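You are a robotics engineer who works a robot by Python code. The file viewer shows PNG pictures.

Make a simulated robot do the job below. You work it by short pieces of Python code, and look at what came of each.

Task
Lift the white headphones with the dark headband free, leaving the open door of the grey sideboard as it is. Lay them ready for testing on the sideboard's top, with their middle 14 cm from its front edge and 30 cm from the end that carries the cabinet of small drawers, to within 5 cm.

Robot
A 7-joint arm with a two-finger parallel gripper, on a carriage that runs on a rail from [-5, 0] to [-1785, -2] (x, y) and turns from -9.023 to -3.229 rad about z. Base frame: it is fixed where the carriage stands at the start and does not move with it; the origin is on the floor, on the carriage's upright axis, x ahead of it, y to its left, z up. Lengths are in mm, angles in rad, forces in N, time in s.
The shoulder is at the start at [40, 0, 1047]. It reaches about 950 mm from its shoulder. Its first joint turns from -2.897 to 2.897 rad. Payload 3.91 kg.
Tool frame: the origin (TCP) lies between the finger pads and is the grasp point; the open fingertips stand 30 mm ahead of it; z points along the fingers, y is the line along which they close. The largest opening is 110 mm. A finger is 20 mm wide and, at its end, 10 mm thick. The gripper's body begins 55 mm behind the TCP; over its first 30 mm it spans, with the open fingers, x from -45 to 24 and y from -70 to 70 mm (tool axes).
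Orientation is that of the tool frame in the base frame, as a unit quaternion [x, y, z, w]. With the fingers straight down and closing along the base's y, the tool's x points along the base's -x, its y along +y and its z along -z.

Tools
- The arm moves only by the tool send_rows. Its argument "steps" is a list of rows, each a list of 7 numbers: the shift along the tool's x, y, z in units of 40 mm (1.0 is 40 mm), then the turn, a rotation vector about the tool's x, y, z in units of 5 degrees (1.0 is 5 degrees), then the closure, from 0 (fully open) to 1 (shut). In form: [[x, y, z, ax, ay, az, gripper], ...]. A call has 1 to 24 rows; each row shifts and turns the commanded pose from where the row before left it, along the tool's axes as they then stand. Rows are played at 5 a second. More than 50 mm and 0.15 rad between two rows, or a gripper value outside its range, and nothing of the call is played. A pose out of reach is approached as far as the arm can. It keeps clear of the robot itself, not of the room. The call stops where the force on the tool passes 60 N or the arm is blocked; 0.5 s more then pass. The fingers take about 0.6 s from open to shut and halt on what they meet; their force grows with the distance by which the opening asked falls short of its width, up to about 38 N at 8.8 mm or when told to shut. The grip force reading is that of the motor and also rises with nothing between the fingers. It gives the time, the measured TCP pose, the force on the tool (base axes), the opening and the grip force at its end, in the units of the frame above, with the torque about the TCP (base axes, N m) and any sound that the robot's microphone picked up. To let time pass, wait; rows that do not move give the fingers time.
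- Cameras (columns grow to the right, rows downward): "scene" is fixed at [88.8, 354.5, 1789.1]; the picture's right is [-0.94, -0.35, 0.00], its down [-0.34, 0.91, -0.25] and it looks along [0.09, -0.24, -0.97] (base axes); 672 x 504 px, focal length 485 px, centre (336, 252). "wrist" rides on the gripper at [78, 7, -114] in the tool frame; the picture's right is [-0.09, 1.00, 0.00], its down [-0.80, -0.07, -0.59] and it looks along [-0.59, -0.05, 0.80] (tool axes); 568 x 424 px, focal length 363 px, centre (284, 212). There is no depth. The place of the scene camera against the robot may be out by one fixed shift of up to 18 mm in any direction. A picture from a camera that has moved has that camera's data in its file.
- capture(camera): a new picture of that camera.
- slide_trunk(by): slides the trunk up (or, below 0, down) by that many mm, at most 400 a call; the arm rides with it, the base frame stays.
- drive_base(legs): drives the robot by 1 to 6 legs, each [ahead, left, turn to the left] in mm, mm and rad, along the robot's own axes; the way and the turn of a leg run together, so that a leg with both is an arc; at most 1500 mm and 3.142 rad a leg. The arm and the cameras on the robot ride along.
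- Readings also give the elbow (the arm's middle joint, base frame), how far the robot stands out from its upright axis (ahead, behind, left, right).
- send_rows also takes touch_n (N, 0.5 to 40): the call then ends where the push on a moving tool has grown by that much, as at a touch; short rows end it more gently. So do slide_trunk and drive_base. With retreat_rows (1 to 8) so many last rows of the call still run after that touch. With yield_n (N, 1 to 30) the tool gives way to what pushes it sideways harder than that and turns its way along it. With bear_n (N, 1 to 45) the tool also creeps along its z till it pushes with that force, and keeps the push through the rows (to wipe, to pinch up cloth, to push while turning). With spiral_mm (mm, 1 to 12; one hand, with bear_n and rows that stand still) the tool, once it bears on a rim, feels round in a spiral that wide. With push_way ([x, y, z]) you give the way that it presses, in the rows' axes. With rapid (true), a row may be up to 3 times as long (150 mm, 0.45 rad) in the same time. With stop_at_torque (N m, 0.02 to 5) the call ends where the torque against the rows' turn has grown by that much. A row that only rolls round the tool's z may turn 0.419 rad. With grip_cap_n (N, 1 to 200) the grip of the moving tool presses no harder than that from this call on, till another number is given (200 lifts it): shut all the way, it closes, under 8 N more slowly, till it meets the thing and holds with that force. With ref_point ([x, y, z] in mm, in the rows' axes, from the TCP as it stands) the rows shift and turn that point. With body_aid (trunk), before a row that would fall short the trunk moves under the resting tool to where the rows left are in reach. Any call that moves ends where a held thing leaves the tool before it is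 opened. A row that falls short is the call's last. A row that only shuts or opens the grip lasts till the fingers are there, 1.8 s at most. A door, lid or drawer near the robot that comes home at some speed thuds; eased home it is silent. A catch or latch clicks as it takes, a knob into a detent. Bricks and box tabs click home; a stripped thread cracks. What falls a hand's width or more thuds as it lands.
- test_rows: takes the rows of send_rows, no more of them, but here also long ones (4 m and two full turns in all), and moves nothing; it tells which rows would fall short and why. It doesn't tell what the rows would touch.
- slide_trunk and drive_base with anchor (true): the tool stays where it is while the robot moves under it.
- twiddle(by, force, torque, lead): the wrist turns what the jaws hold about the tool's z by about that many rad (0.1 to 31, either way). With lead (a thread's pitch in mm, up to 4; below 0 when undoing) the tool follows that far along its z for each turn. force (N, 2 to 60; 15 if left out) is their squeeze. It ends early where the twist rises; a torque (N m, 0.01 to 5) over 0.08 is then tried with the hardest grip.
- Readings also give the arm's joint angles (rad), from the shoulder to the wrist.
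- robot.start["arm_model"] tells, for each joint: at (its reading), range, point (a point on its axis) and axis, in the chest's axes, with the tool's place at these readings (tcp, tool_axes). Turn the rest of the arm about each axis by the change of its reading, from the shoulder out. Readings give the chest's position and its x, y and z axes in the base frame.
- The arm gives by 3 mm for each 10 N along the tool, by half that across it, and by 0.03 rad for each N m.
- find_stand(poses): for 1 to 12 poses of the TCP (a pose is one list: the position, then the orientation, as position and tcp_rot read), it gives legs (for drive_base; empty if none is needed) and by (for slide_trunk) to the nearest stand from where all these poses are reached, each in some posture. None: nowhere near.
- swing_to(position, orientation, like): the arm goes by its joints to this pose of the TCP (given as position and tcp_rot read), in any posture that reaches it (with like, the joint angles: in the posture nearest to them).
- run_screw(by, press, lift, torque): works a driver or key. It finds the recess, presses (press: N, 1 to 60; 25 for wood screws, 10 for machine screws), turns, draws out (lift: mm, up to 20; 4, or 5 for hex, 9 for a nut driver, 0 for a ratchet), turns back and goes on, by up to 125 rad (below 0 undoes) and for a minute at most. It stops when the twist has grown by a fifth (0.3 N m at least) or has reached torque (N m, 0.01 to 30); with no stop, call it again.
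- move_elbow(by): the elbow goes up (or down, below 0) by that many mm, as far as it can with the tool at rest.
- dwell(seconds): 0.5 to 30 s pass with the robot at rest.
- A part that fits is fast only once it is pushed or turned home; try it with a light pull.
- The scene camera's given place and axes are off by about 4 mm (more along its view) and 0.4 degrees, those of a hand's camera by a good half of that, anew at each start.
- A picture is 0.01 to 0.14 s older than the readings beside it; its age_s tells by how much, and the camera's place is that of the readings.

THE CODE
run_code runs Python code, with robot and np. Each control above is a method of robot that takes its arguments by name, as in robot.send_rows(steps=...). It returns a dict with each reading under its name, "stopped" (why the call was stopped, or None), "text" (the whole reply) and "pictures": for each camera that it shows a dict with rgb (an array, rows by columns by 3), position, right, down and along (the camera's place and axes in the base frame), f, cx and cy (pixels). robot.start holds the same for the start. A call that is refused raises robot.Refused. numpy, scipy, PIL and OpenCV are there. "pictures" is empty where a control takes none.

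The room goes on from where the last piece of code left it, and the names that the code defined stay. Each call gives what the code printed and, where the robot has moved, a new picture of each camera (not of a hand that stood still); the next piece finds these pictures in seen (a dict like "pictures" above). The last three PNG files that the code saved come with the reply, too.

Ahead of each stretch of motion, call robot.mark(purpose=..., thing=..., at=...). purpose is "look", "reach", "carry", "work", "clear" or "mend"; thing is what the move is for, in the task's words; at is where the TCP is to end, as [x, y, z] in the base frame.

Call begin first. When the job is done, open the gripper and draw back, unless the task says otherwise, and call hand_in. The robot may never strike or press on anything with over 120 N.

Request:
begin()

```text
The code runs in /workdir/runs/start0.
t: 0.0
position: [451.9, -105.6, 1066.4]
tcp_rot: [0.001, 1.0, 0.0, 0.0]
force: [-0.2, 0.5, 0.6]
torque: [0.01, -0.01, -0.02]
grip_width: 110.3
finger_force: 0.0
joint angles: [0.122, 0.152, -0.141, 1.939, 0.024, 1.052, -0.274]
elbow: [133.0, -19.9, 1416.7]
trunk travel left (down, up): [-492.0, 98.0]
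robot x, y, heading: [1.6, 1.4, -0.001]
stands out: [504.0, 1995.0, 242.0, 209.0]
chest position: [-0.6, 0.8, 1047.3]
chest axes: [[1.0, 0.0, 0.0], [0.0, 1.0, 0.0], [0.0, 0.0, 1.0]]
at 0 s; pictures: scene, wrist
```

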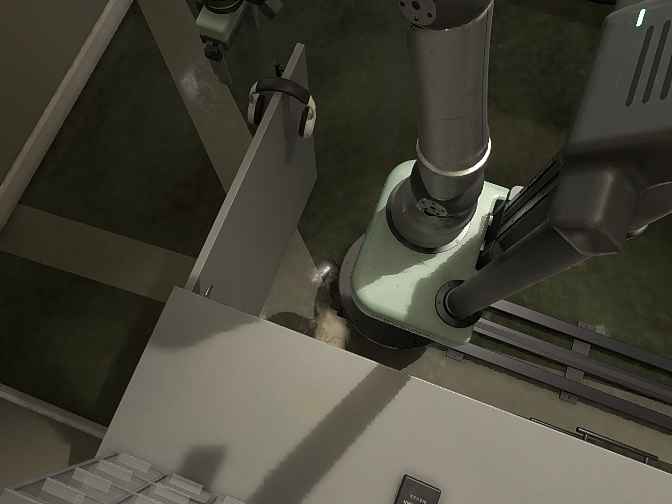

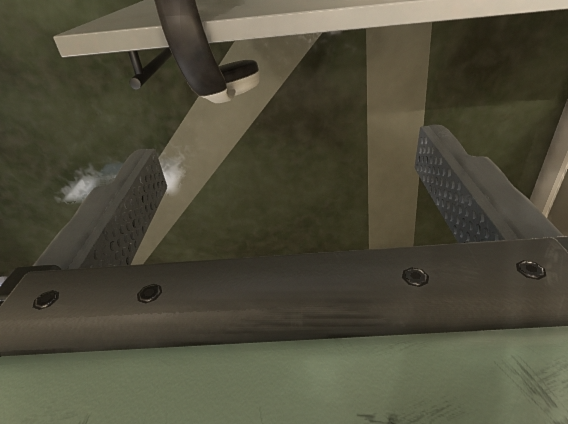

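```python
import pprint
from PIL import Image
s=robot.start
for k,v in s.items():
    if k!='pictures': print(k, v)
for c,p in s['pictures'].items():
    print(c,{k:v for k,v in p.items() if k!='rgb'})
P0=s['pictures']
Image.fromarray(P0['scene']['rgb']).resize((1344,1008),Image.LANCZOS).save('scene0.png')
Image.fromarray(P0['scene']['rgb']).crop((200,20,360,180)).resize((960,960),Image.LANCZOS).save('scene0c.png')
Image.fromarray(P0['wrist']['rgb']).resize((1136,848),Image.LANCZOS).save('wrist0.png')
```

```text
stopped None
text t: 0.0
position: [451.9, -105.6, 1066.4]
tcp_rot: [0.001, 1.0, 0.0, 0.0]
force: [-0.2, 0.5, 0.6]
torque: [0.01, -0.01, -0.02]
grip_width: 110.3
finger_force: 0.0
joint angles: [0.122, 0.152, -0.141, 1.939, 0.024, 1.052, -0.274]
elbow: [133.0, -19.9, 1416.7]
trunk travel left (down, up): [-492.0, 98.0]
robot x, y, heading: [1.6, 1.4, -0.001]
stands out: [504.0, 1995.0, 242.0, 209.0]
chest position: [-0.6, 0.8, 1047.3]
chest axes: [[1.0, 0.0, 0.0], [0.0, 1.0, 0.0], [0.0, 0.0, 1.0]]
t 0.0
position [451.9, -105.6, 1066.4]
tcp_rot [0.001, 1.0, 0.0, 0.0]
force [-0.2, 0.5, 0.6]
torque [0.01, -0.01, -0.02]
grip_width 110.3
finger_force 0.0
joint angles [0.122, 0.152, -0.141, 1.939, 0.024, 1.052, -0.274]
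elbow [133.0, -19.9, 1416.7]
trunk travel left (down, up) [-492.0, 98.0]
robot x, y, heading [1.6, 1.4, -0.001]
stands out [504.0, 1995.0, 242.0, 209.0]
chest position [-0.6, 0.8, 1047.3]
chest axes [[1.0, 0.0, 0.0], [0.0, 1.0, 0.0], [0.0, 0.0, 1.0]]
arm_model {'at': [0.12217, 0.15132, -0.1419, 1.93906, 0.02461, 1.05296, -0.27454], 'range': [[-2.86234, 2.86234], [-1.46608, 2.05949], [-2.56563, 2.56563], [0.03491, 2.56563], [-2.86234, 2.86234], [-2.00713, 2.00713], [-3.00197, 3.00197]], 'point': [[40.0, 0.0, -160.0], [40.0, 0.0, 0.0], [57.1, -2.1, 112.7], [132.9, -16.8, 370.0], [247.5, -48.1, 345.8], [452.3, -105.8, 224.6], [452.2, -105.8, 154.6]], 'axis': [[0.0, 0.0, -1.0], [0.1219, 0.9925, 0.0], [0.1496, -0.0184, 0.9886], [0.2594, 0.9655, -0.0213], [0.8363, -0.2356, -0.4951], [0.2712, 0.9625, 0.0], [-0.0001, 0.0, -1.0]], 'slides': [False, False, False, False, False, False, False], 'tcp': [452.2, -105.8, 19.6], 'tool_axes': [[-1.0, 0.0001, 0.0001], [0.0001, 1.0, 0.0], [-0.0001, 0.0, -1.0]]}
scene {'position': array([  88.8,  354.5, 1789.1]), 'right': array([-0.9366, -0.3504,  0.    ]), 'down': array([-0.339 ,  0.9061, -0.2532]), 'along': array([ 0.0887, -0.2372, -0.9674]), 'f': 485.2, 'cx': 336.0, 'cy': 252.0, 'age_s': 0.054}
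wrist {'position': array([ 374.8, -100.2, 1181.5]), 'right': array([0.0873, 0.9962, 0.0012]), 'down': array([ 0.8012, -0.071 ,  0.5941]), 'along': array([ 0.5919, -0.0508, -0.8044]), 'f': 363.4, 'cx': 284.0, 'cy': 212.0, 'age_s': 0.024}
at 0 s; pictures: scene0.png, scene0c.png, wrist0.png
```

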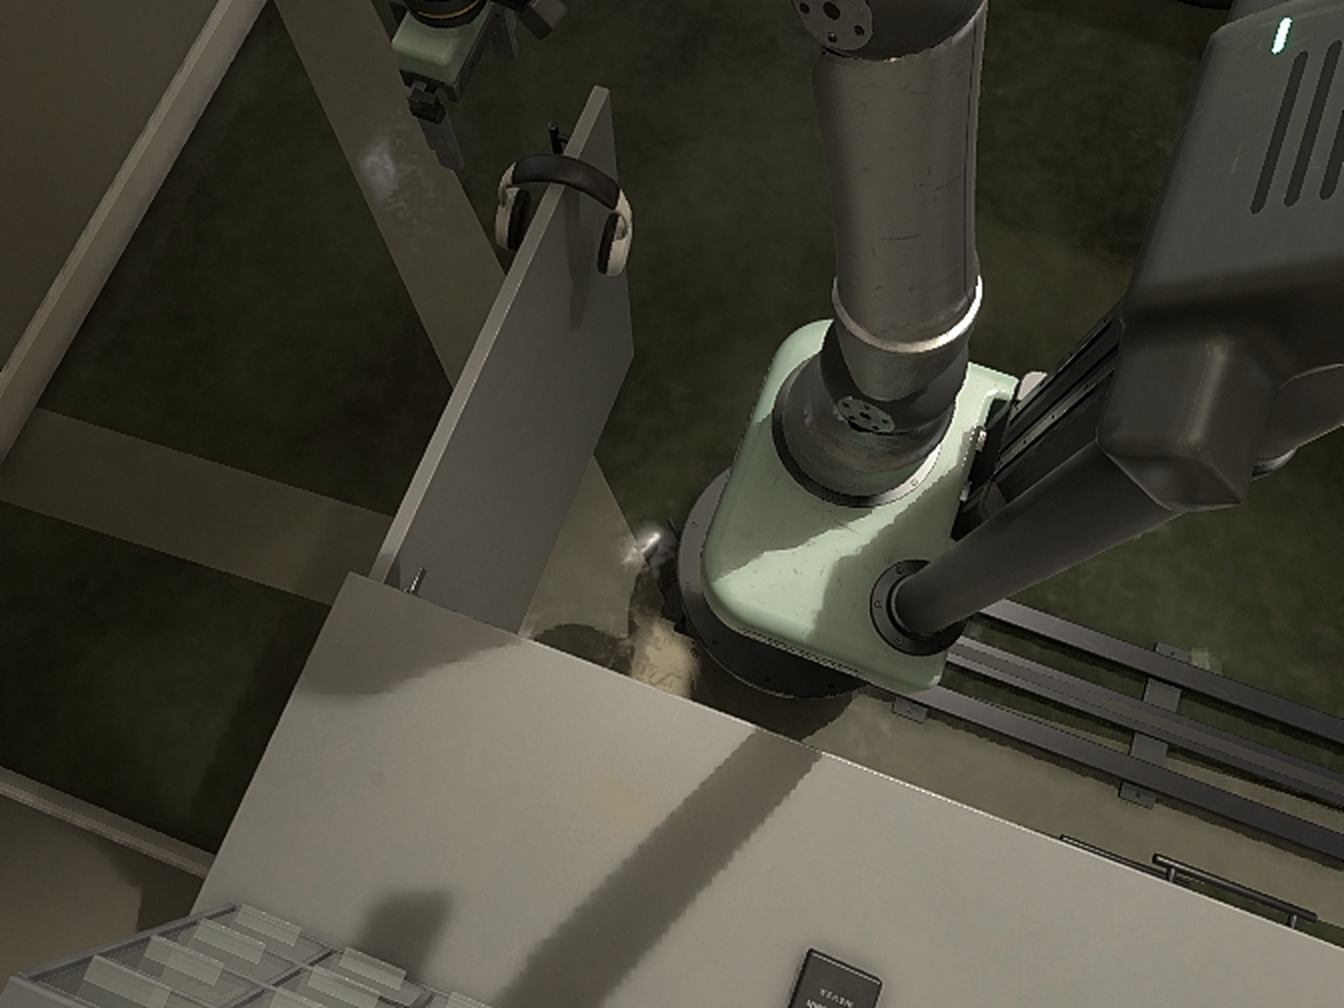

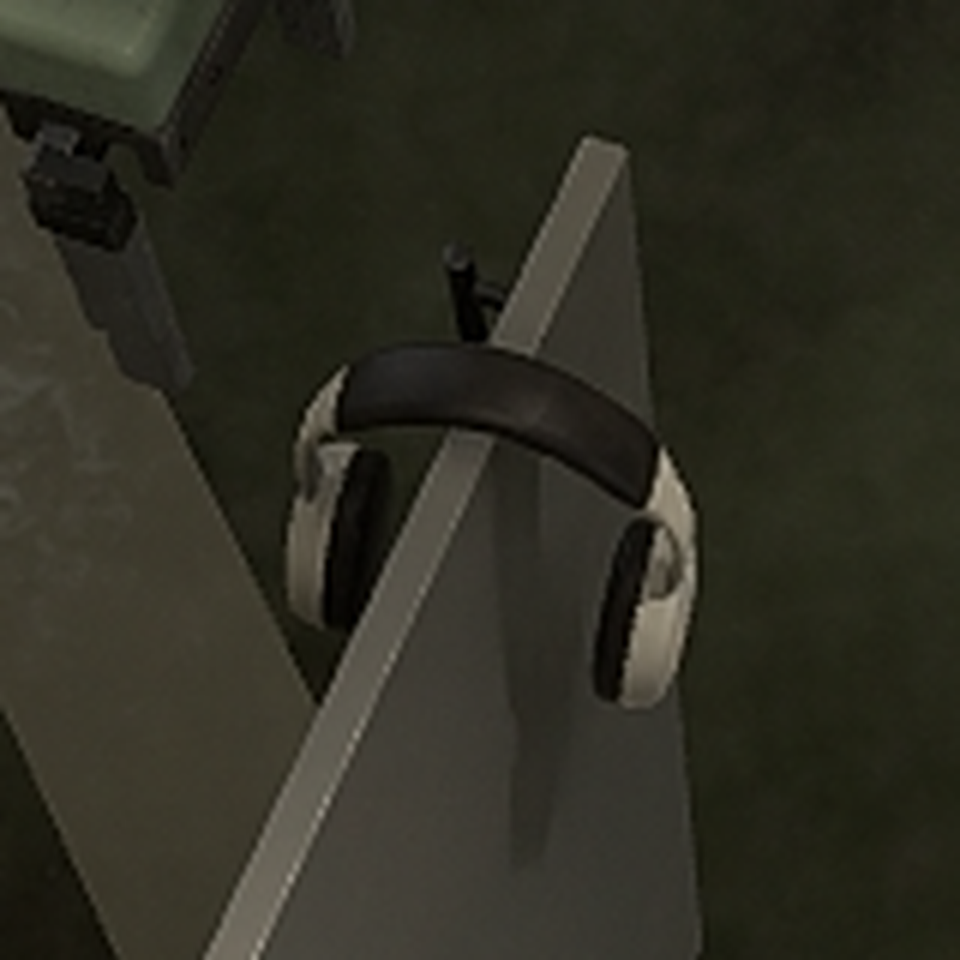

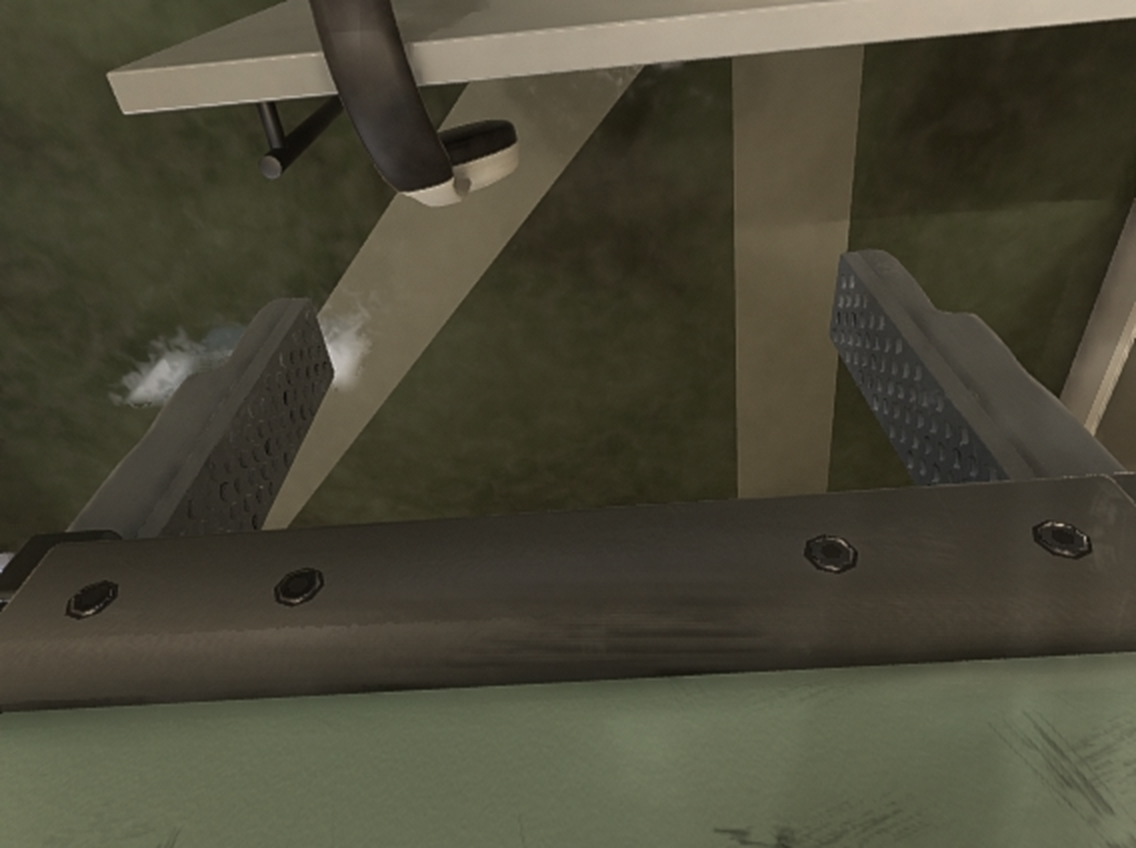

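```python
from scipy.spatial.transform import Rotation as R
np.set_printoptions(precision=3,suppress=True)
def ray(p,u,v):
    d=np.array(p['along'])+np.array(p['right'])*(u-p['cx'])/p['f']+np.array(p['down'])*(v-p['cy'])/p['f']
    return np.array(p['position'],float),d/np.linalg.norm(d)
def tri(obs):
    A=np.zeros((3,3));b=np.zeros(3)
    rs=[ray(*o) for o in obs]
    for o,d in rs:
        M=np.eye(3)-np.outer(d,d);A+=M;b+=M@o
    x=np.linalg.solve(A,b)
    return x,[round(float(np.linalg.norm(np.cross(x-o,d))),1) for o,d in rs]
def onz(p,u,v,z):
    o,d=ray(p,u,v);return o+d*(z-o[2])/d[2]
def proj(p,X):
    d=np.array(X)-p['position'];z=d@p['along']
    return np.stack([p['cx']+p['f']*(d@p['right'])/z,p['cy']+p['f']*(d@p['down'])/z],-1)
S=P0['scene'];W=P0['wrist']
print('outer',tri([(S,297.5,42.8),(W,61.5,56.5)]))
print('inner',tri([(S,304.7,44.7),(W,53.5,36.5)]))
print('handle top',tri([(S,200+457/6,20+257/6),(W,135.5,83.5)]))
print('band end +y',tri([(S,200+337/6,20+428/6),(W,226,89)]))
print('band end -y',tri([(S,200+348/6,20+366/6),(W,200,95.5)]))
def crop(p,box,k,name,gain=1.0,gam=1.0):
    a=p['rgb'].astype(float)/255
    a=np.clip((a*gain)**gam,0,1)
    Image.fromarray((a*255).astype(np.uint8)).crop(box).resize(((box[2]-box[0])*k,(box[3]-box[1])*k),Image.BICUBIC).save(name)
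crop(S,(235,60,335,150),10,'a.png',1.3,0.7)
crop(W,(130,0,280,120),7,'b.png',1.2,0.7)
crop(S,(0,264,340,504),4,'c.png',1.2,0.9)
```

```text
outer (array([ 440.76 , -321.866,  815.76 ]), [3.9, 3.9])
inner (array([ 423.368, -322.729,  814.853]), [4.6, 4.6])
handle top (array([ 471.467, -260.718,  809.526]), [3.9, 3.9])
band end +y (array([ 478.457, -166.071,  829.177]), [3.8, 3.8])
band end -y (array([ 484.02 , -192.495,  828.118]), [2.6, 2.6])
at 0 s; pictures: a.png, b.png, c.png
```

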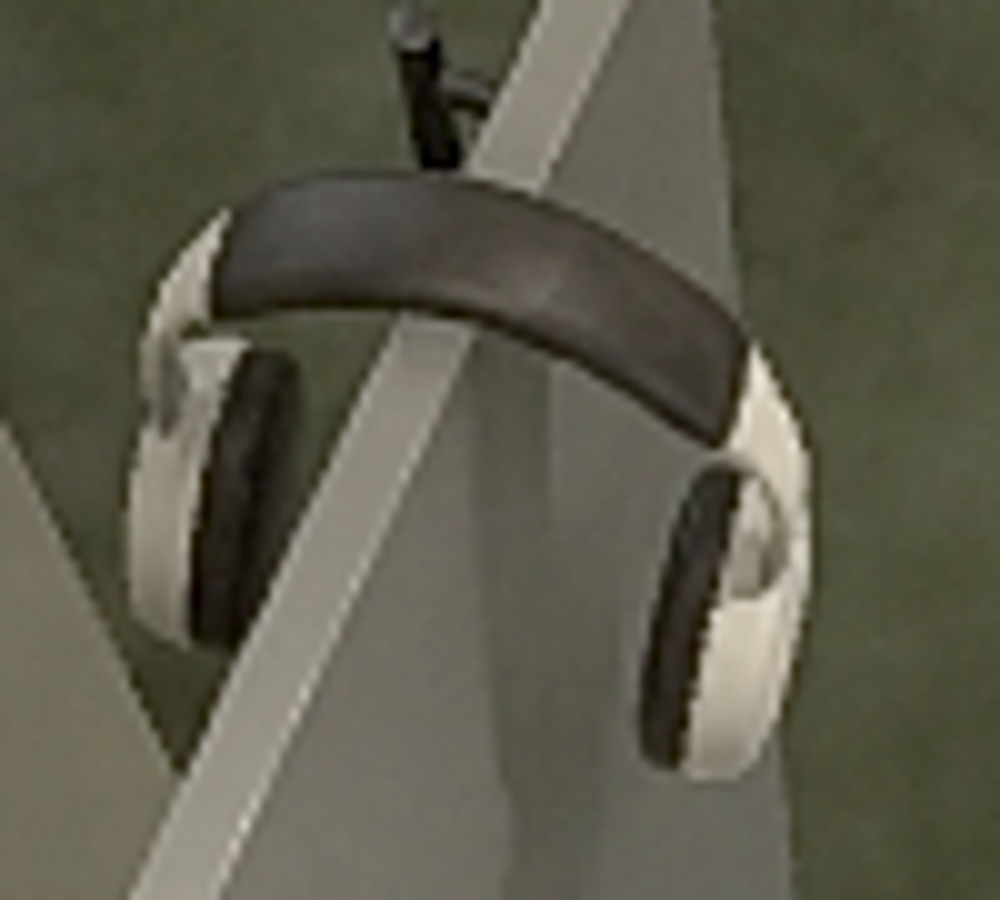

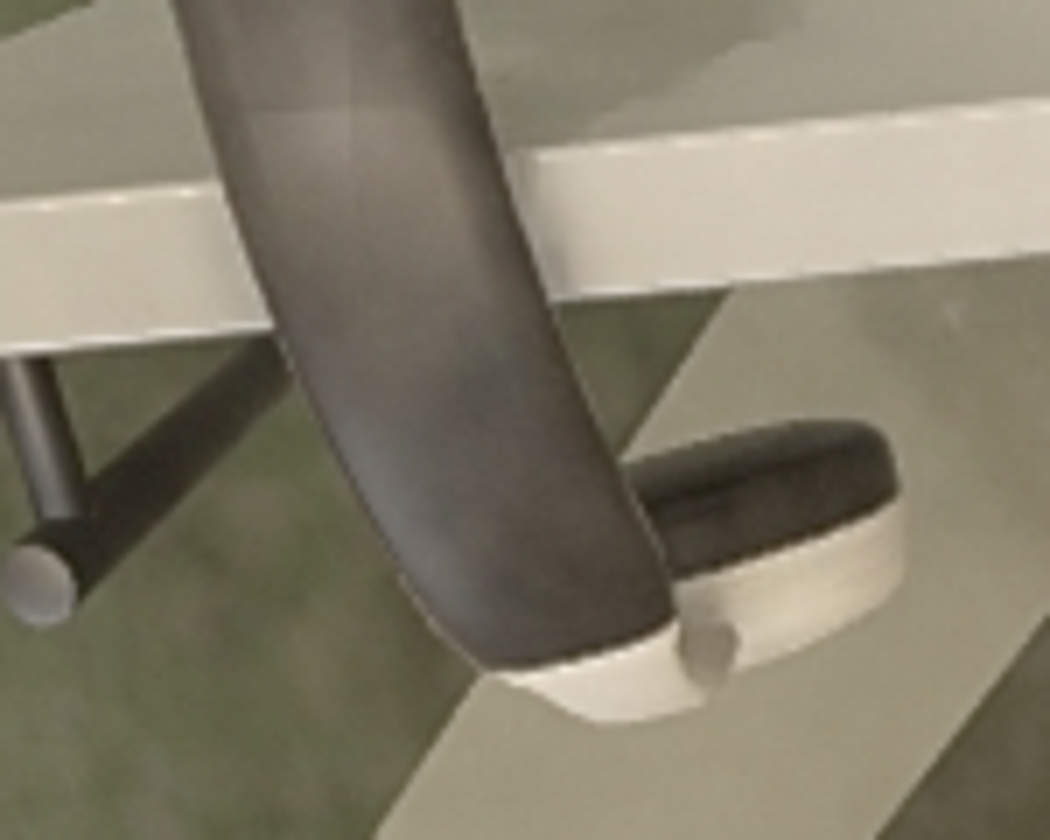

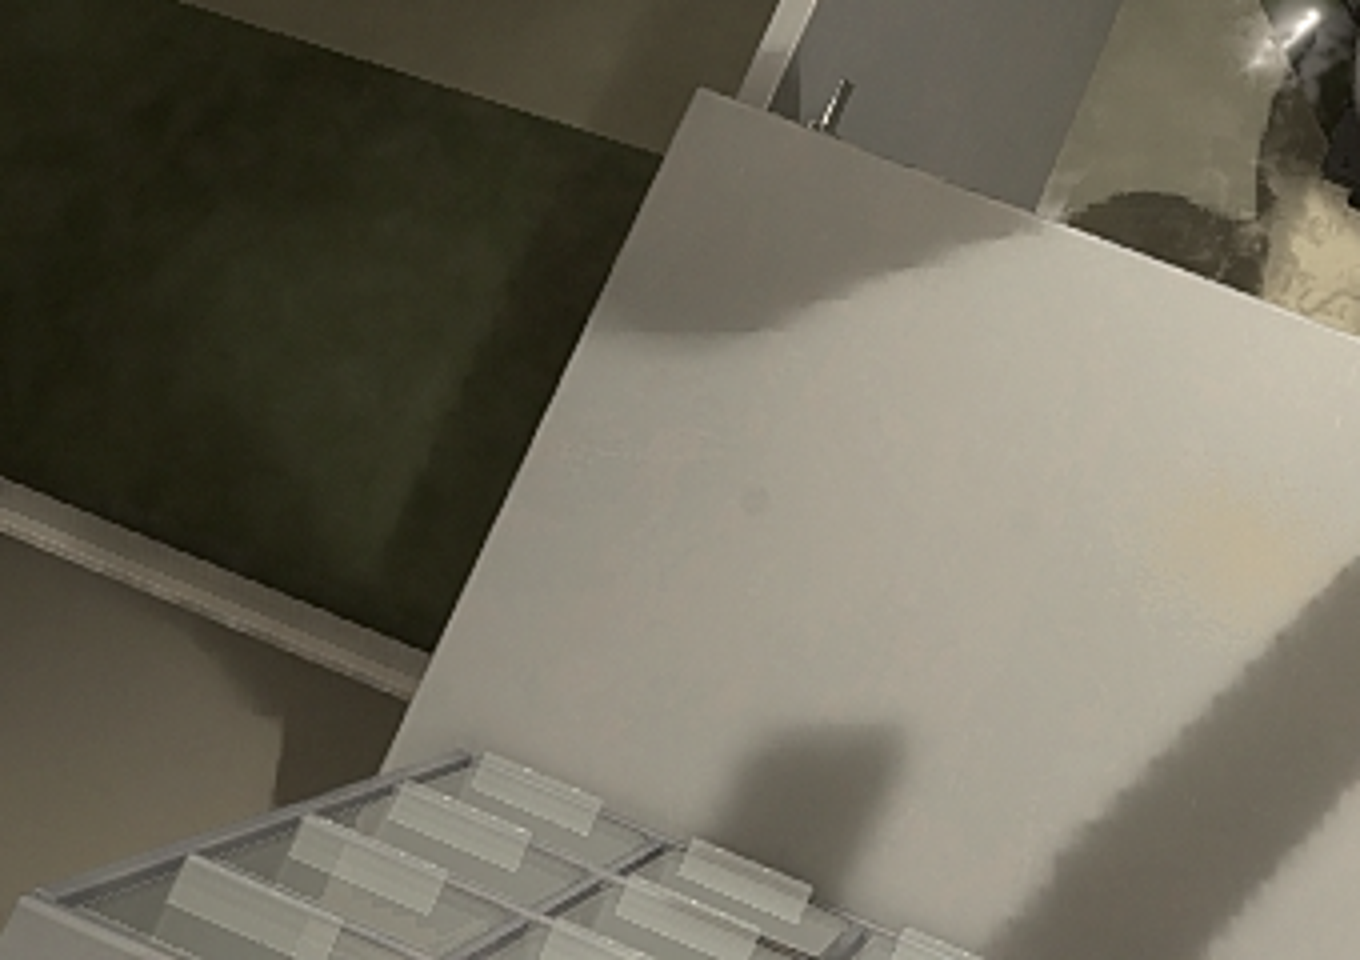

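```python
from PIL import ImageDraw
def crop(p,box,k,name,gain=1.0,gam=1.0,pts=None,lines=None):
    a=p['rgb'].astype(float)/255
    a=np.clip((a*gain)**gam,0,1)
    im=Image.fromarray((a*255).astype(np.uint8)).crop(box).resize(((box[2]-box[0])*k,(box[3]-box[1])*k),Image.BICUBIC)
    d=ImageDraw.Draw(im)
    f=lambda X:tuple((proj(p,X)-np.array(box[:2]))*k)
    for X in (pts if pts is not None else []):
        u,v=f(X);d.ellipse([u-2,v-2,u+2,v+2],fill=(255,0,0))
    for L in (lines or []):
        d.line([f(X) for X in L],fill=(0,255,255),width=1)
    im.save(name)
p0=np.array(s['position']);R0=R.from_quat(s['tcp_rot'])
def rect(x0,x1,y0,y1,z): return [[x0,y0,z],[x1,y0,z],[x1,y1,z],[x0,y1,z],[x0,y0,z]]
Ls=[p0+R0.apply(rect(-10,10,55,65,30)),p0+R0.apply(rect(-10,10,-55,-65,30)),p0+R0.apply(rect(-45,24,-70,70,-55))]
crop(S,(180,0,300,100),9,'a.png',1.6,0.6,lines=Ls)
crop(W,(0,0,568,424),2,'b.png',1.2,0.8,lines=Ls[:2])
for z in (820,840,860,880):
    print(z)
    print(' door outer S',onz(S,297.5,42.8,z),onz(S,184.3,288.5,z),' W',onz(W,61.5,56.5,z),onz(W,567,9.5,z))
    print(' door inner S',onz(S,304.7,44.7,z),onz(S,192,291,z),' W',onz(W,53.5,36.5,z),onz(W,280,13.7,z))
    print(' top corner',onz(S,174.7,285.7,z+25),'front',onz(S,671,475.5,z+25),'end',onz(S,95,457,z+25))
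    print(' band ends',[onz(S,235+u/10,60+v/10,z-15) for u,v in [(212,318),(232,208),(720,448),(752,340)]])
```

```text
820
 door outer S [ 437.924 -323.093  820.   ] [438.569 296.063 820.   ]  W [ 441.552 -315.31   820.   ] [442.806 143.417 820.   ]
 door inner S [ 420.348 -324.174  820.   ] [421.811 295.265 820.   ]  W [ 424.319 -314.83   820.   ] [ 424.044 -107.574  820.   ]
 top corner [449.689 299.119 845.   ] front [-533.136  300.723  845.   ] end [449.683 635.413 845.   ]
 band ends [array([ 483.72 , -178.571,  805.   ]), array([ 490.589, -206.698,  805.   ]), array([ 362.317, -188.223,  805.   ]), array([ 365.581, -216.678,  805.   ])]
840
 door outer S [ 430.719 -309.109  840.   ] [431.351 297.269 840.   ]  W [ 437.859 -303.409  840.   ] [439.043 129.939 840.   ]
 door inner S [ 413.505 -310.167  840.   ] [414.938 296.488 840.   ]  W [ 421.58  -302.956  840.   ] [ 421.32  -107.166  840.   ]
 top corner [442.044 300.293 865.   ] front [-519.961  301.862  865.   ] end [442.038 629.463 865.   ]
 band ends [array([ 475.694, -167.737,  825.   ]), array([ 482.423, -195.292,  825.   ]), array([ 356.758, -177.193,  825.   ]), array([ 359.956, -205.069,  825.   ])]
860
 door outer S [ 423.514 -295.125  860.   ] [424.132 298.475 860.   ]  W [ 434.166 -291.508  860.   ] [435.281 116.461 860.   ]
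 door inner S [ 406.663 -296.161  860.   ] [408.066 297.71  860.   ]  W [ 418.84  -291.081  860.   ] [ 418.595 -106.758  860.   ]
 top corner [434.399 301.466 885.   ] front [-506.786  303.001  885.   ] end [434.393 623.512 885.   ]
 band ends [array([ 467.668, -156.904,  845.   ]), array([ 474.257, -183.887,  845.   ]), array([ 351.2  , -166.163,  845.   ]), array([ 354.331, -193.461,  845.   ])]
880
 door outer S [ 416.308 -281.141  880.   ] [416.914 299.681 880.   ]  W [ 430.473 -279.607  880.   ] [431.518 102.983 880.   ]
 door inner S [ 399.821 -282.155  880.   ] [401.193 298.933 880.   ]  W [ 416.1   -279.207  880.   ] [ 415.871 -106.35   880.   ]
 top corner [426.753 302.639 905.   ] front [-493.611  304.141  905.   ] end [426.748 617.561 905.   ]
 band ends [array([ 459.642, -146.07 ,  865.   ]), array([ 466.092, -172.482,  865.   ]), array([ 345.641, -155.133,  865.   ]), array([ 348.706, -181.853,  865.   ])]
at 0 s; pictures: a.png, b.png
```

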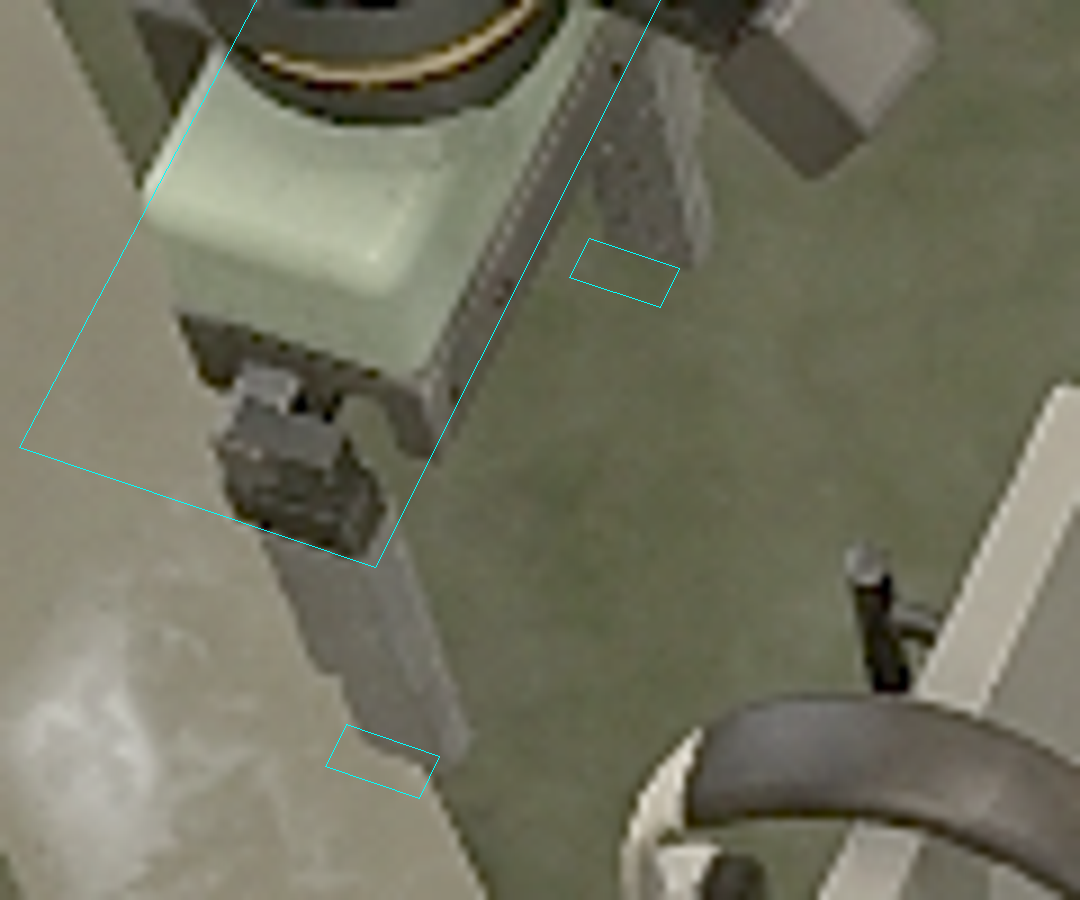

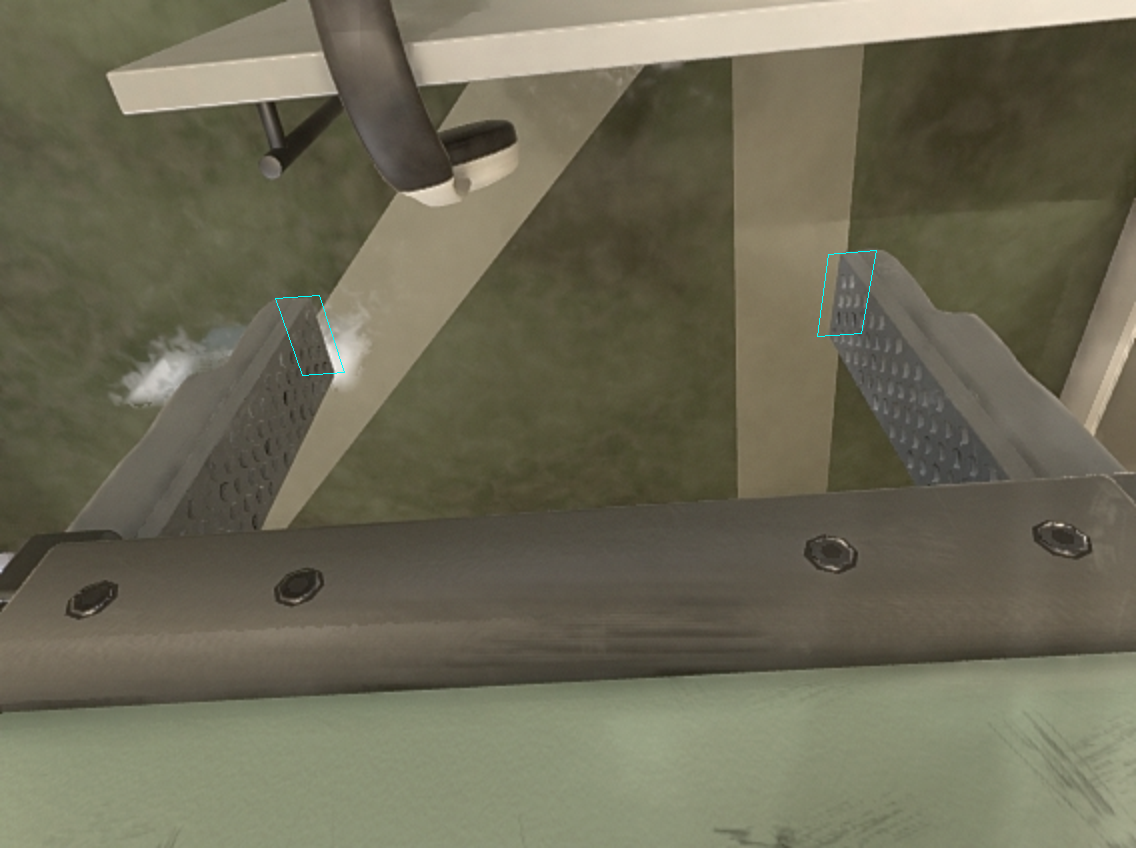

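```python
from scipy.spatial.transform import Slerp
last=s
def cur():
    return np.array(last['position'],float),R.from_quat(last['tcp_rot'])
def rows_from(poses,grips,start=None):
    p,r=start or cur();rows=[]
    for (q,rq),g in zip(poses,grips):
        d=r.inv().apply(q-p)/40;w=(r.inv()*rq).as_rotvec()/np.radians(5)
        rows.append([float(x) for x in (*d,*w,g)]);p,r=q,rq
    return rows
def ease(t): return t*t*(3-2*t)
def line(q,rq,n,start=None,e=ease):
    p,r=start or cur();sl=Slerp([0,1],R.concatenate([r,rq]))
    return [(p+(np.array(q,float)-p)*e(t),sl(e(t))) for t in np.arange(1,n+1)/n]
def send(rows,**k):
    global last
    last=robot.send_rows(steps=rows,**k);print(last['text']);return last
Rdown=R.from_quat([0,1,0,0])
def Rz(d): return R.from_euler('z',d,degrees=True)
rg=Rz(6)*Rdown
rows=rows_from(line([404,-192,925],rg,9),np.linspace(0.04,0.33,9))
print(robot.test_rows(steps=rows)['text'])
robot.mark(purpose='reach',thing='white headphones with the dark headband',at=[404,-192,925])
send(rows);
```

```text
every row is in reach
t: 2.3
position: [403.4, -192.1, 923.9]
tcp_rot: [-0.052, 0.999, 0.001, -0.002]
force: [-0.7, -0.3, -0.3]
torque: [-0.01, 0.02, 0.01]
grip_width: 73.5
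finger_force: 0.0
joint angles: [0.332, 0.347, -0.176, 2.147, 0.098, 0.658, -0.677]
elbow: [190.9, -61.4, 1391.1]
joints allow a turn about the tool's z of: [4.538, -3.491]
trunk travel left (down, up): [-492.0, 98.0]
robot x, y, heading: [1.6, 1.4, -0.001]
stands out: [464.0, 1995.0, 242.0, 250.0]
chest position: [-0.6, 0.8, 1047.3]
chest axes: [[1.0, 0.0, 0.0], [0.0, 1.0, 0.0], [0.0, 0.0, 1.0]]
at 2 s; pictures: scene, wrist
```

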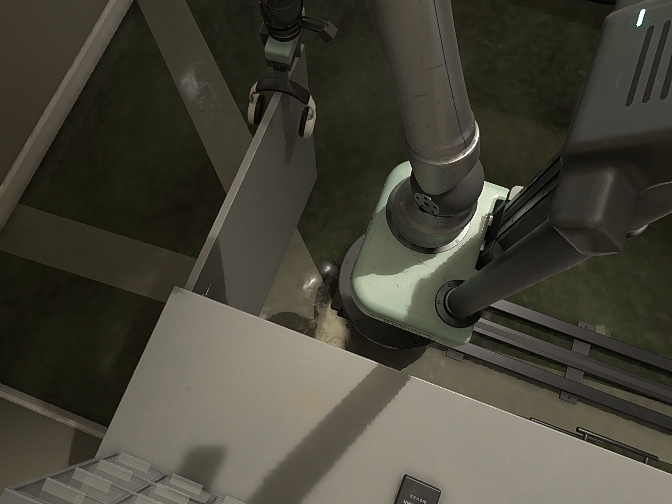

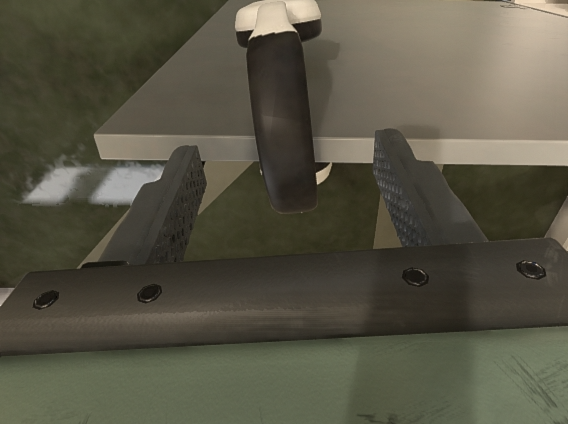

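```python
W1=seen['wrist'];S1=seen['scene']
crop(W1,(200,0,370,120),7,'a.png',1.2,0.7)
crop(W1,(200,110,370,230),7,'b.png',1.2,0.7)
crop(W1,(80,115,140,175),10,'c.png',1.2,0.7)
print(tri([(W,61.5,56.5),(W1,101,159)]),tri([(W,53.5,36.5),(W1,93.5,134)]))
print({k:v for k,v in W1.items() if k!='rgb'})
```

```text
(array([ 440.204, -310.937,  827.247]), [0.1, 0.1]) (array([ 423.591, -311.668,  825.307]), [0.0, 0.0])
{'position': array([ 325.8, -193.6, 1038.7]), 'right': array([-0.014,  1.   ,  0.002]), 'down': array([0.805, 0.01 , 0.593]), 'along': array([ 0.593,  0.01 , -0.805]), 'f': 363.4, 'cx': 284.0, 'cy': 212.0, 'age_s': 0.036}
at 2 s; pictures: a.png, b.png, c.png
```

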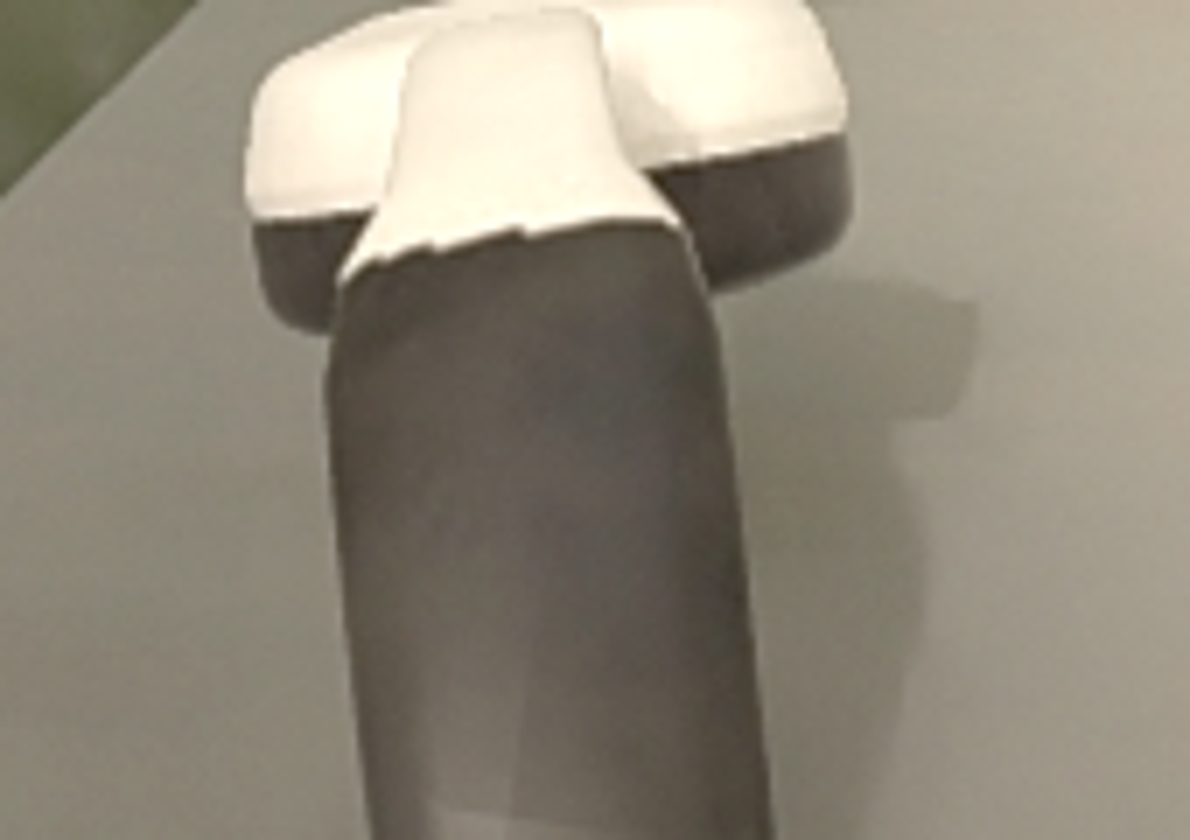

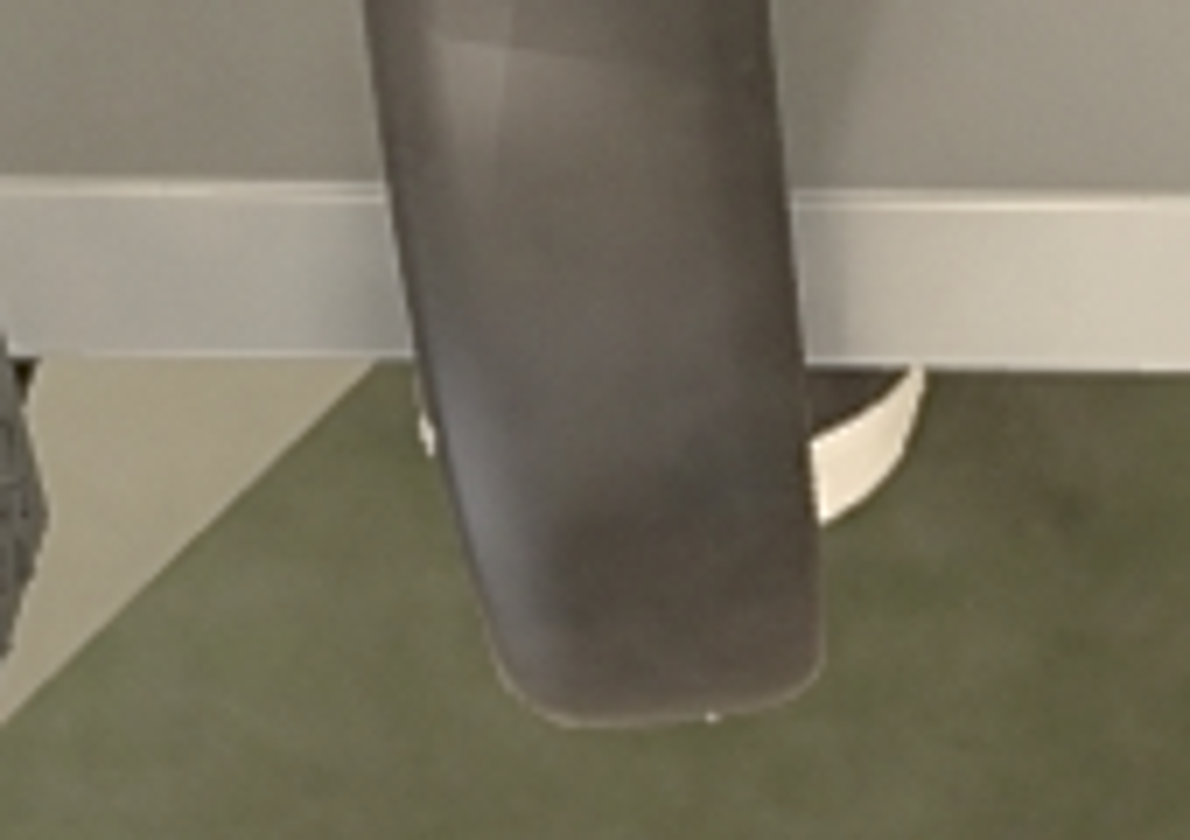

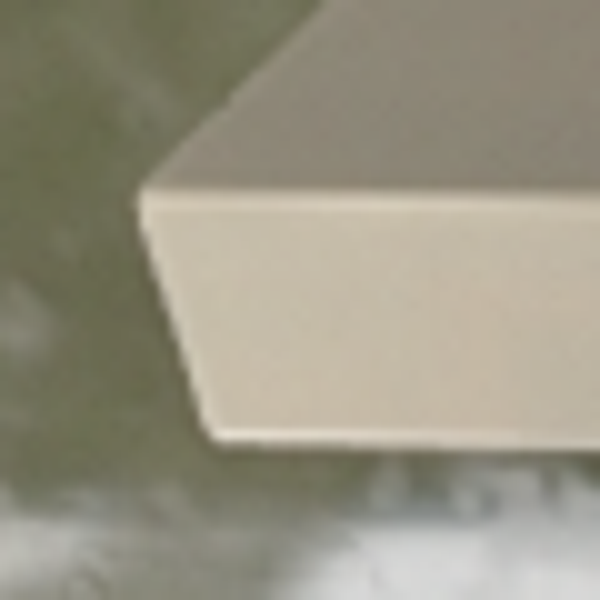

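```python
from scipy.optimize import least_squares
Sc=dict(S);Sc['position']=S['position']+np.array([5,8,0])
print(onz(Sc,297.5,42.8,826),onz(Sc,304.7,44.7,826))
A=lambda L,k,o:np.array(L)/k+np.array(o)
obs=[(W1,-1,np.vstack([A([(326,380),(338,540),(352,700),(367,838)],7,(200,0)),A([(387,180),(416,355),(455,520),(490,640)],7,(200,110))])),
(W1,1,np.vstack([A([(722,340),(742,540),(760,700),(773,838)],7,(200,0)),A([(792,190),(806,360),(818,520),(822,640)],7,(200,110))])),
(W,-1,A([(174,0),(220,182),(275,328),(335,460),(405,570)],7,(130,0))),
(W,1,A([(460,0),(503,150),(550,300),(618,460),(665,560)],7,(130,0))),
(Sc,1,A([(215,318),(300,312),(400,313),(480,326),(600,378),(718,447)],10,(235,59.3))),
(Sc,-1,A([(240,200),(320,172),(430,172),(540,197),(650,255),(745,330)],10,(235,60.7)))]
def band(x,side,t=np.linspace(-1.15,1.15,800)):
    r=R.from_euler('ZX',x[3:5],degrees=True)
    return x[:3]+r.apply(np.stack([x[5]*np.sin(t),side*x[6]/2+0*t,x[5]*(np.cos(t)-1)],1))
def res(x):
    out=[]
    for p,sd,pts in obs:
        c=proj(p,band(x,sd))
        for q in pts:
            i=min(np.argmin(np.linalg.norm(c-q,axis=1)),len(c)-2);t=c[i+1]-c[i];t/=np.linalg.norm(t);d=q-c[i]
            out.append(t[0]*d[1]-t[1]*d[0])
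    return np.array(out)
f=least_squares(res,[430,-192,833,9,0,85,34],diff_step=1e-4,x_scale=1);xb=f.x
print(xb,res(xb))
Ls=[band(xb,1),band(xb,-1)]
crop(Sc,(235,60,335,150),10,'a.png',1.3,0.7,lines=Ls)
crop(W1,(180,0,400,230),4,'b.png',1.2,0.7,lines=Ls)
# cups
print('inner cup +y rim',tri([(W1,200+848/7,132/7),(Sc,235+68.5,60+76.5)]))
print('outer cup +y rim',tri([(W,130+900/7,490/7),(Sc,235+19,60+64)]))
for z in (700,715,730): print(onz(W1,200+848/7,132/7,z),onz(W1,200+248/7,220/7,z))
for z in (845,855,865):print(onz(Sc,174.7,285.7,z),onz(Sc,671,475.5,z),onz(Sc,95,457,z),'cab',onz(Sc,117,452,z),onz(Sc,245,503,z),'thing',onz(Sc,404,474,z),onz(Sc,441,490,z))
```

```text
[ 440.762 -310.898  826.   ] [ 423.295 -311.972  826.   ]
[ 434.827 -189.803  836.084    8.465    0.453   70.701   34.308] [-0.151 -0.314  0.007  0.36  -0.141  0.036 -0.428 -0.333  0.032  0.247
  0.051  0.19  -0.793 -0.459 -0.092  0.685  0.399  1.107  0.868  0.738
 -0.331  0.087 -0.132  0.192 -0.342  0.125  1.204 -0.48  -0.309  0.081
 -0.226  1.367 -0.18  -0.666 -0.833 -0.785 -1.345 -0.775]
inner cup +y rim (array([ 376.903, -160.048,  685.114]), [0.6, 0.6])
outer cup +y rim (array([ 502.391, -143.712,  695.802]), [0.2, 0.2])
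[ 375.311 -161.347  700.   ] [ 385.82  -233.259  700.   ]
[ 373.118 -162.775  715.   ] [ 383.162 -231.502  715.   ]
[ 370.925 -164.203  730.   ] [ 380.504 -229.746  730.   ]
[454.689 307.119 845.   ] [-528.136  308.723  845.   ] [454.683 643.413 845.   ] cab [421.23  621.877 845.   ] [170.292 618.001 845.   ] thing [-78.478 474.295 845.   ] [-148.601  476.172  845.   ]
[450.866 307.706 855.   ] [-521.549  309.292  855.   ] [450.86  640.438 855.   ] cab [417.762 619.13  855.   ] [169.481 615.295 855.   ] thing [-76.653 473.111 855.   ] [-146.033  474.968  855.   ]
[447.044 308.293 865.   ] [-514.961  309.862  865.   ] [447.038 637.463 865.   ] cab [414.294 616.382 865.   ] [168.671 612.589 865.   ] thing [-74.829 471.926 865.   ] [-143.466  473.764  865.   ]
at 2 s; pictures: a.png, b.png
```

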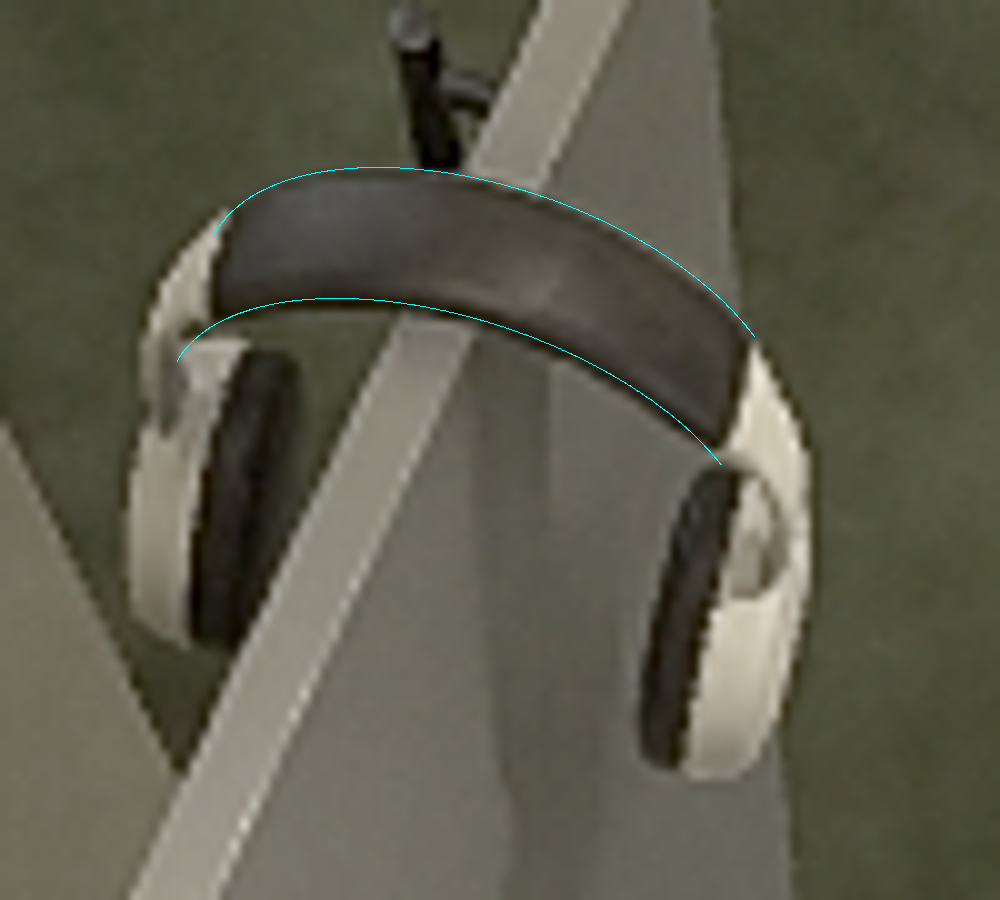

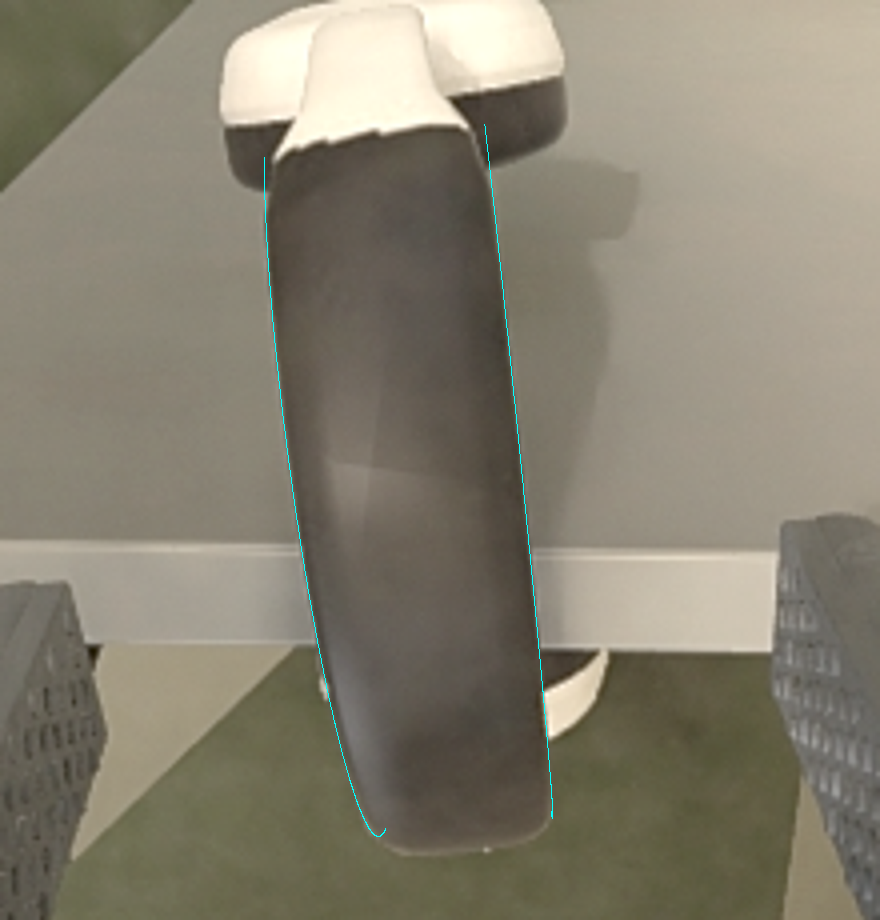

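```python
rg=Rz(8.5)*Rdown
pg=np.array([401,-194.8,835])
rows=rows_from(line(pg,rg,8),np.r_[np.linspace(0.38,0.46,3),[0.46]*5])
print(robot.test_rows(steps=rows)['text'])
robot.mark(purpose='reach',thing='white headphones with the dark headband',at=pg.tolist())
send(rows);
```

```text
every row is in reach
t: 4.4
position: [399.7, -194.7, 836.5]
tcp_rot: [-0.074, 0.997, -0.001, 0.003]
force: [0.4, 0.2, 0.4]
torque: [-0.04, 0.0, 0.02]
grip_width: 59.0
finger_force: 0.0
joint angles: [0.398, 0.539, -0.113, 2.182, 0.143, 0.422, -0.773]
elbow: [245.6, -93.4, 1353.9]
joints allow a turn about the tool's z of: [4.712, -3.316]
trunk travel left (down, up): [-492.0, 98.0]
robot x, y, heading: [1.6, 1.4, -0.001]
stands out: [459.0, 1995.0, 242.0, 254.0]
chest position: [-0.7, 0.8, 1047.3]
chest axes: [[1.0, 0.0, 0.0], [0.0, 1.0, 0.0], [0.0, 0.0, 1.0]]
at 4 s; pictures: scene, wrist
```

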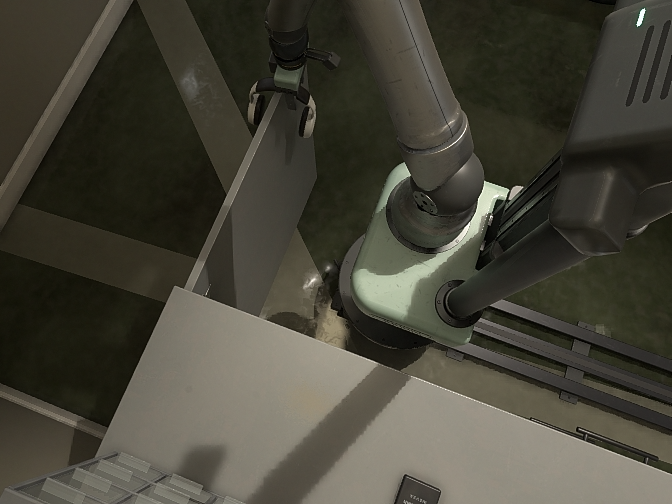

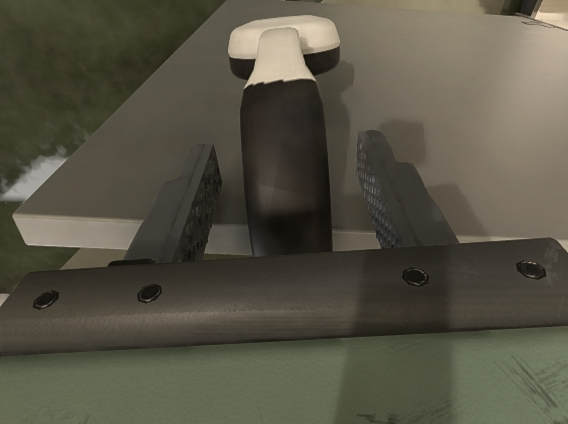

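```python
W2=seen['wrist'];S2=seen['scene']
robot.mark(purpose='reach',thing='white headphones with the dark headband',at=last['position'])
send([[0,0,0,0,0,0,g] for g in (0.62,1.0,1.0)]);
pG,rG=cur()
```

```text
t: 5.7
position: [399.7, -194.7, 836.4]
tcp_rot: [-0.074, 0.997, -0.001, 0.003]
force: [-0.2, -0.3, 0.0]
mean force: [-0.06, 0.12, -0.18]
torque: [-0.03, 0.0, 0.03]
grip_width: 33.5
finger_force: 37.8
joint angles: [0.398, 0.539, -0.113, 2.182, 0.143, 0.422, -0.773]
elbow: [245.6, -93.4, 1353.9]
joints allow a turn about the tool's z of: [4.712, -3.316]
trunk travel left (down, up): [-492.0, 98.0]
robot x, y, heading: [1.6, 1.4, -0.001]
stands out: [459.0, 1995.0, 242.0, 254.0]
chest position: [-0.6, 0.8, 1047.3]
chest axes: [[1.0, 0.0, 0.0], [0.0, 1.0, 0.0], [0.0, 0.0, 1.0]]
at 6 s; pictures: scene, wrist
```

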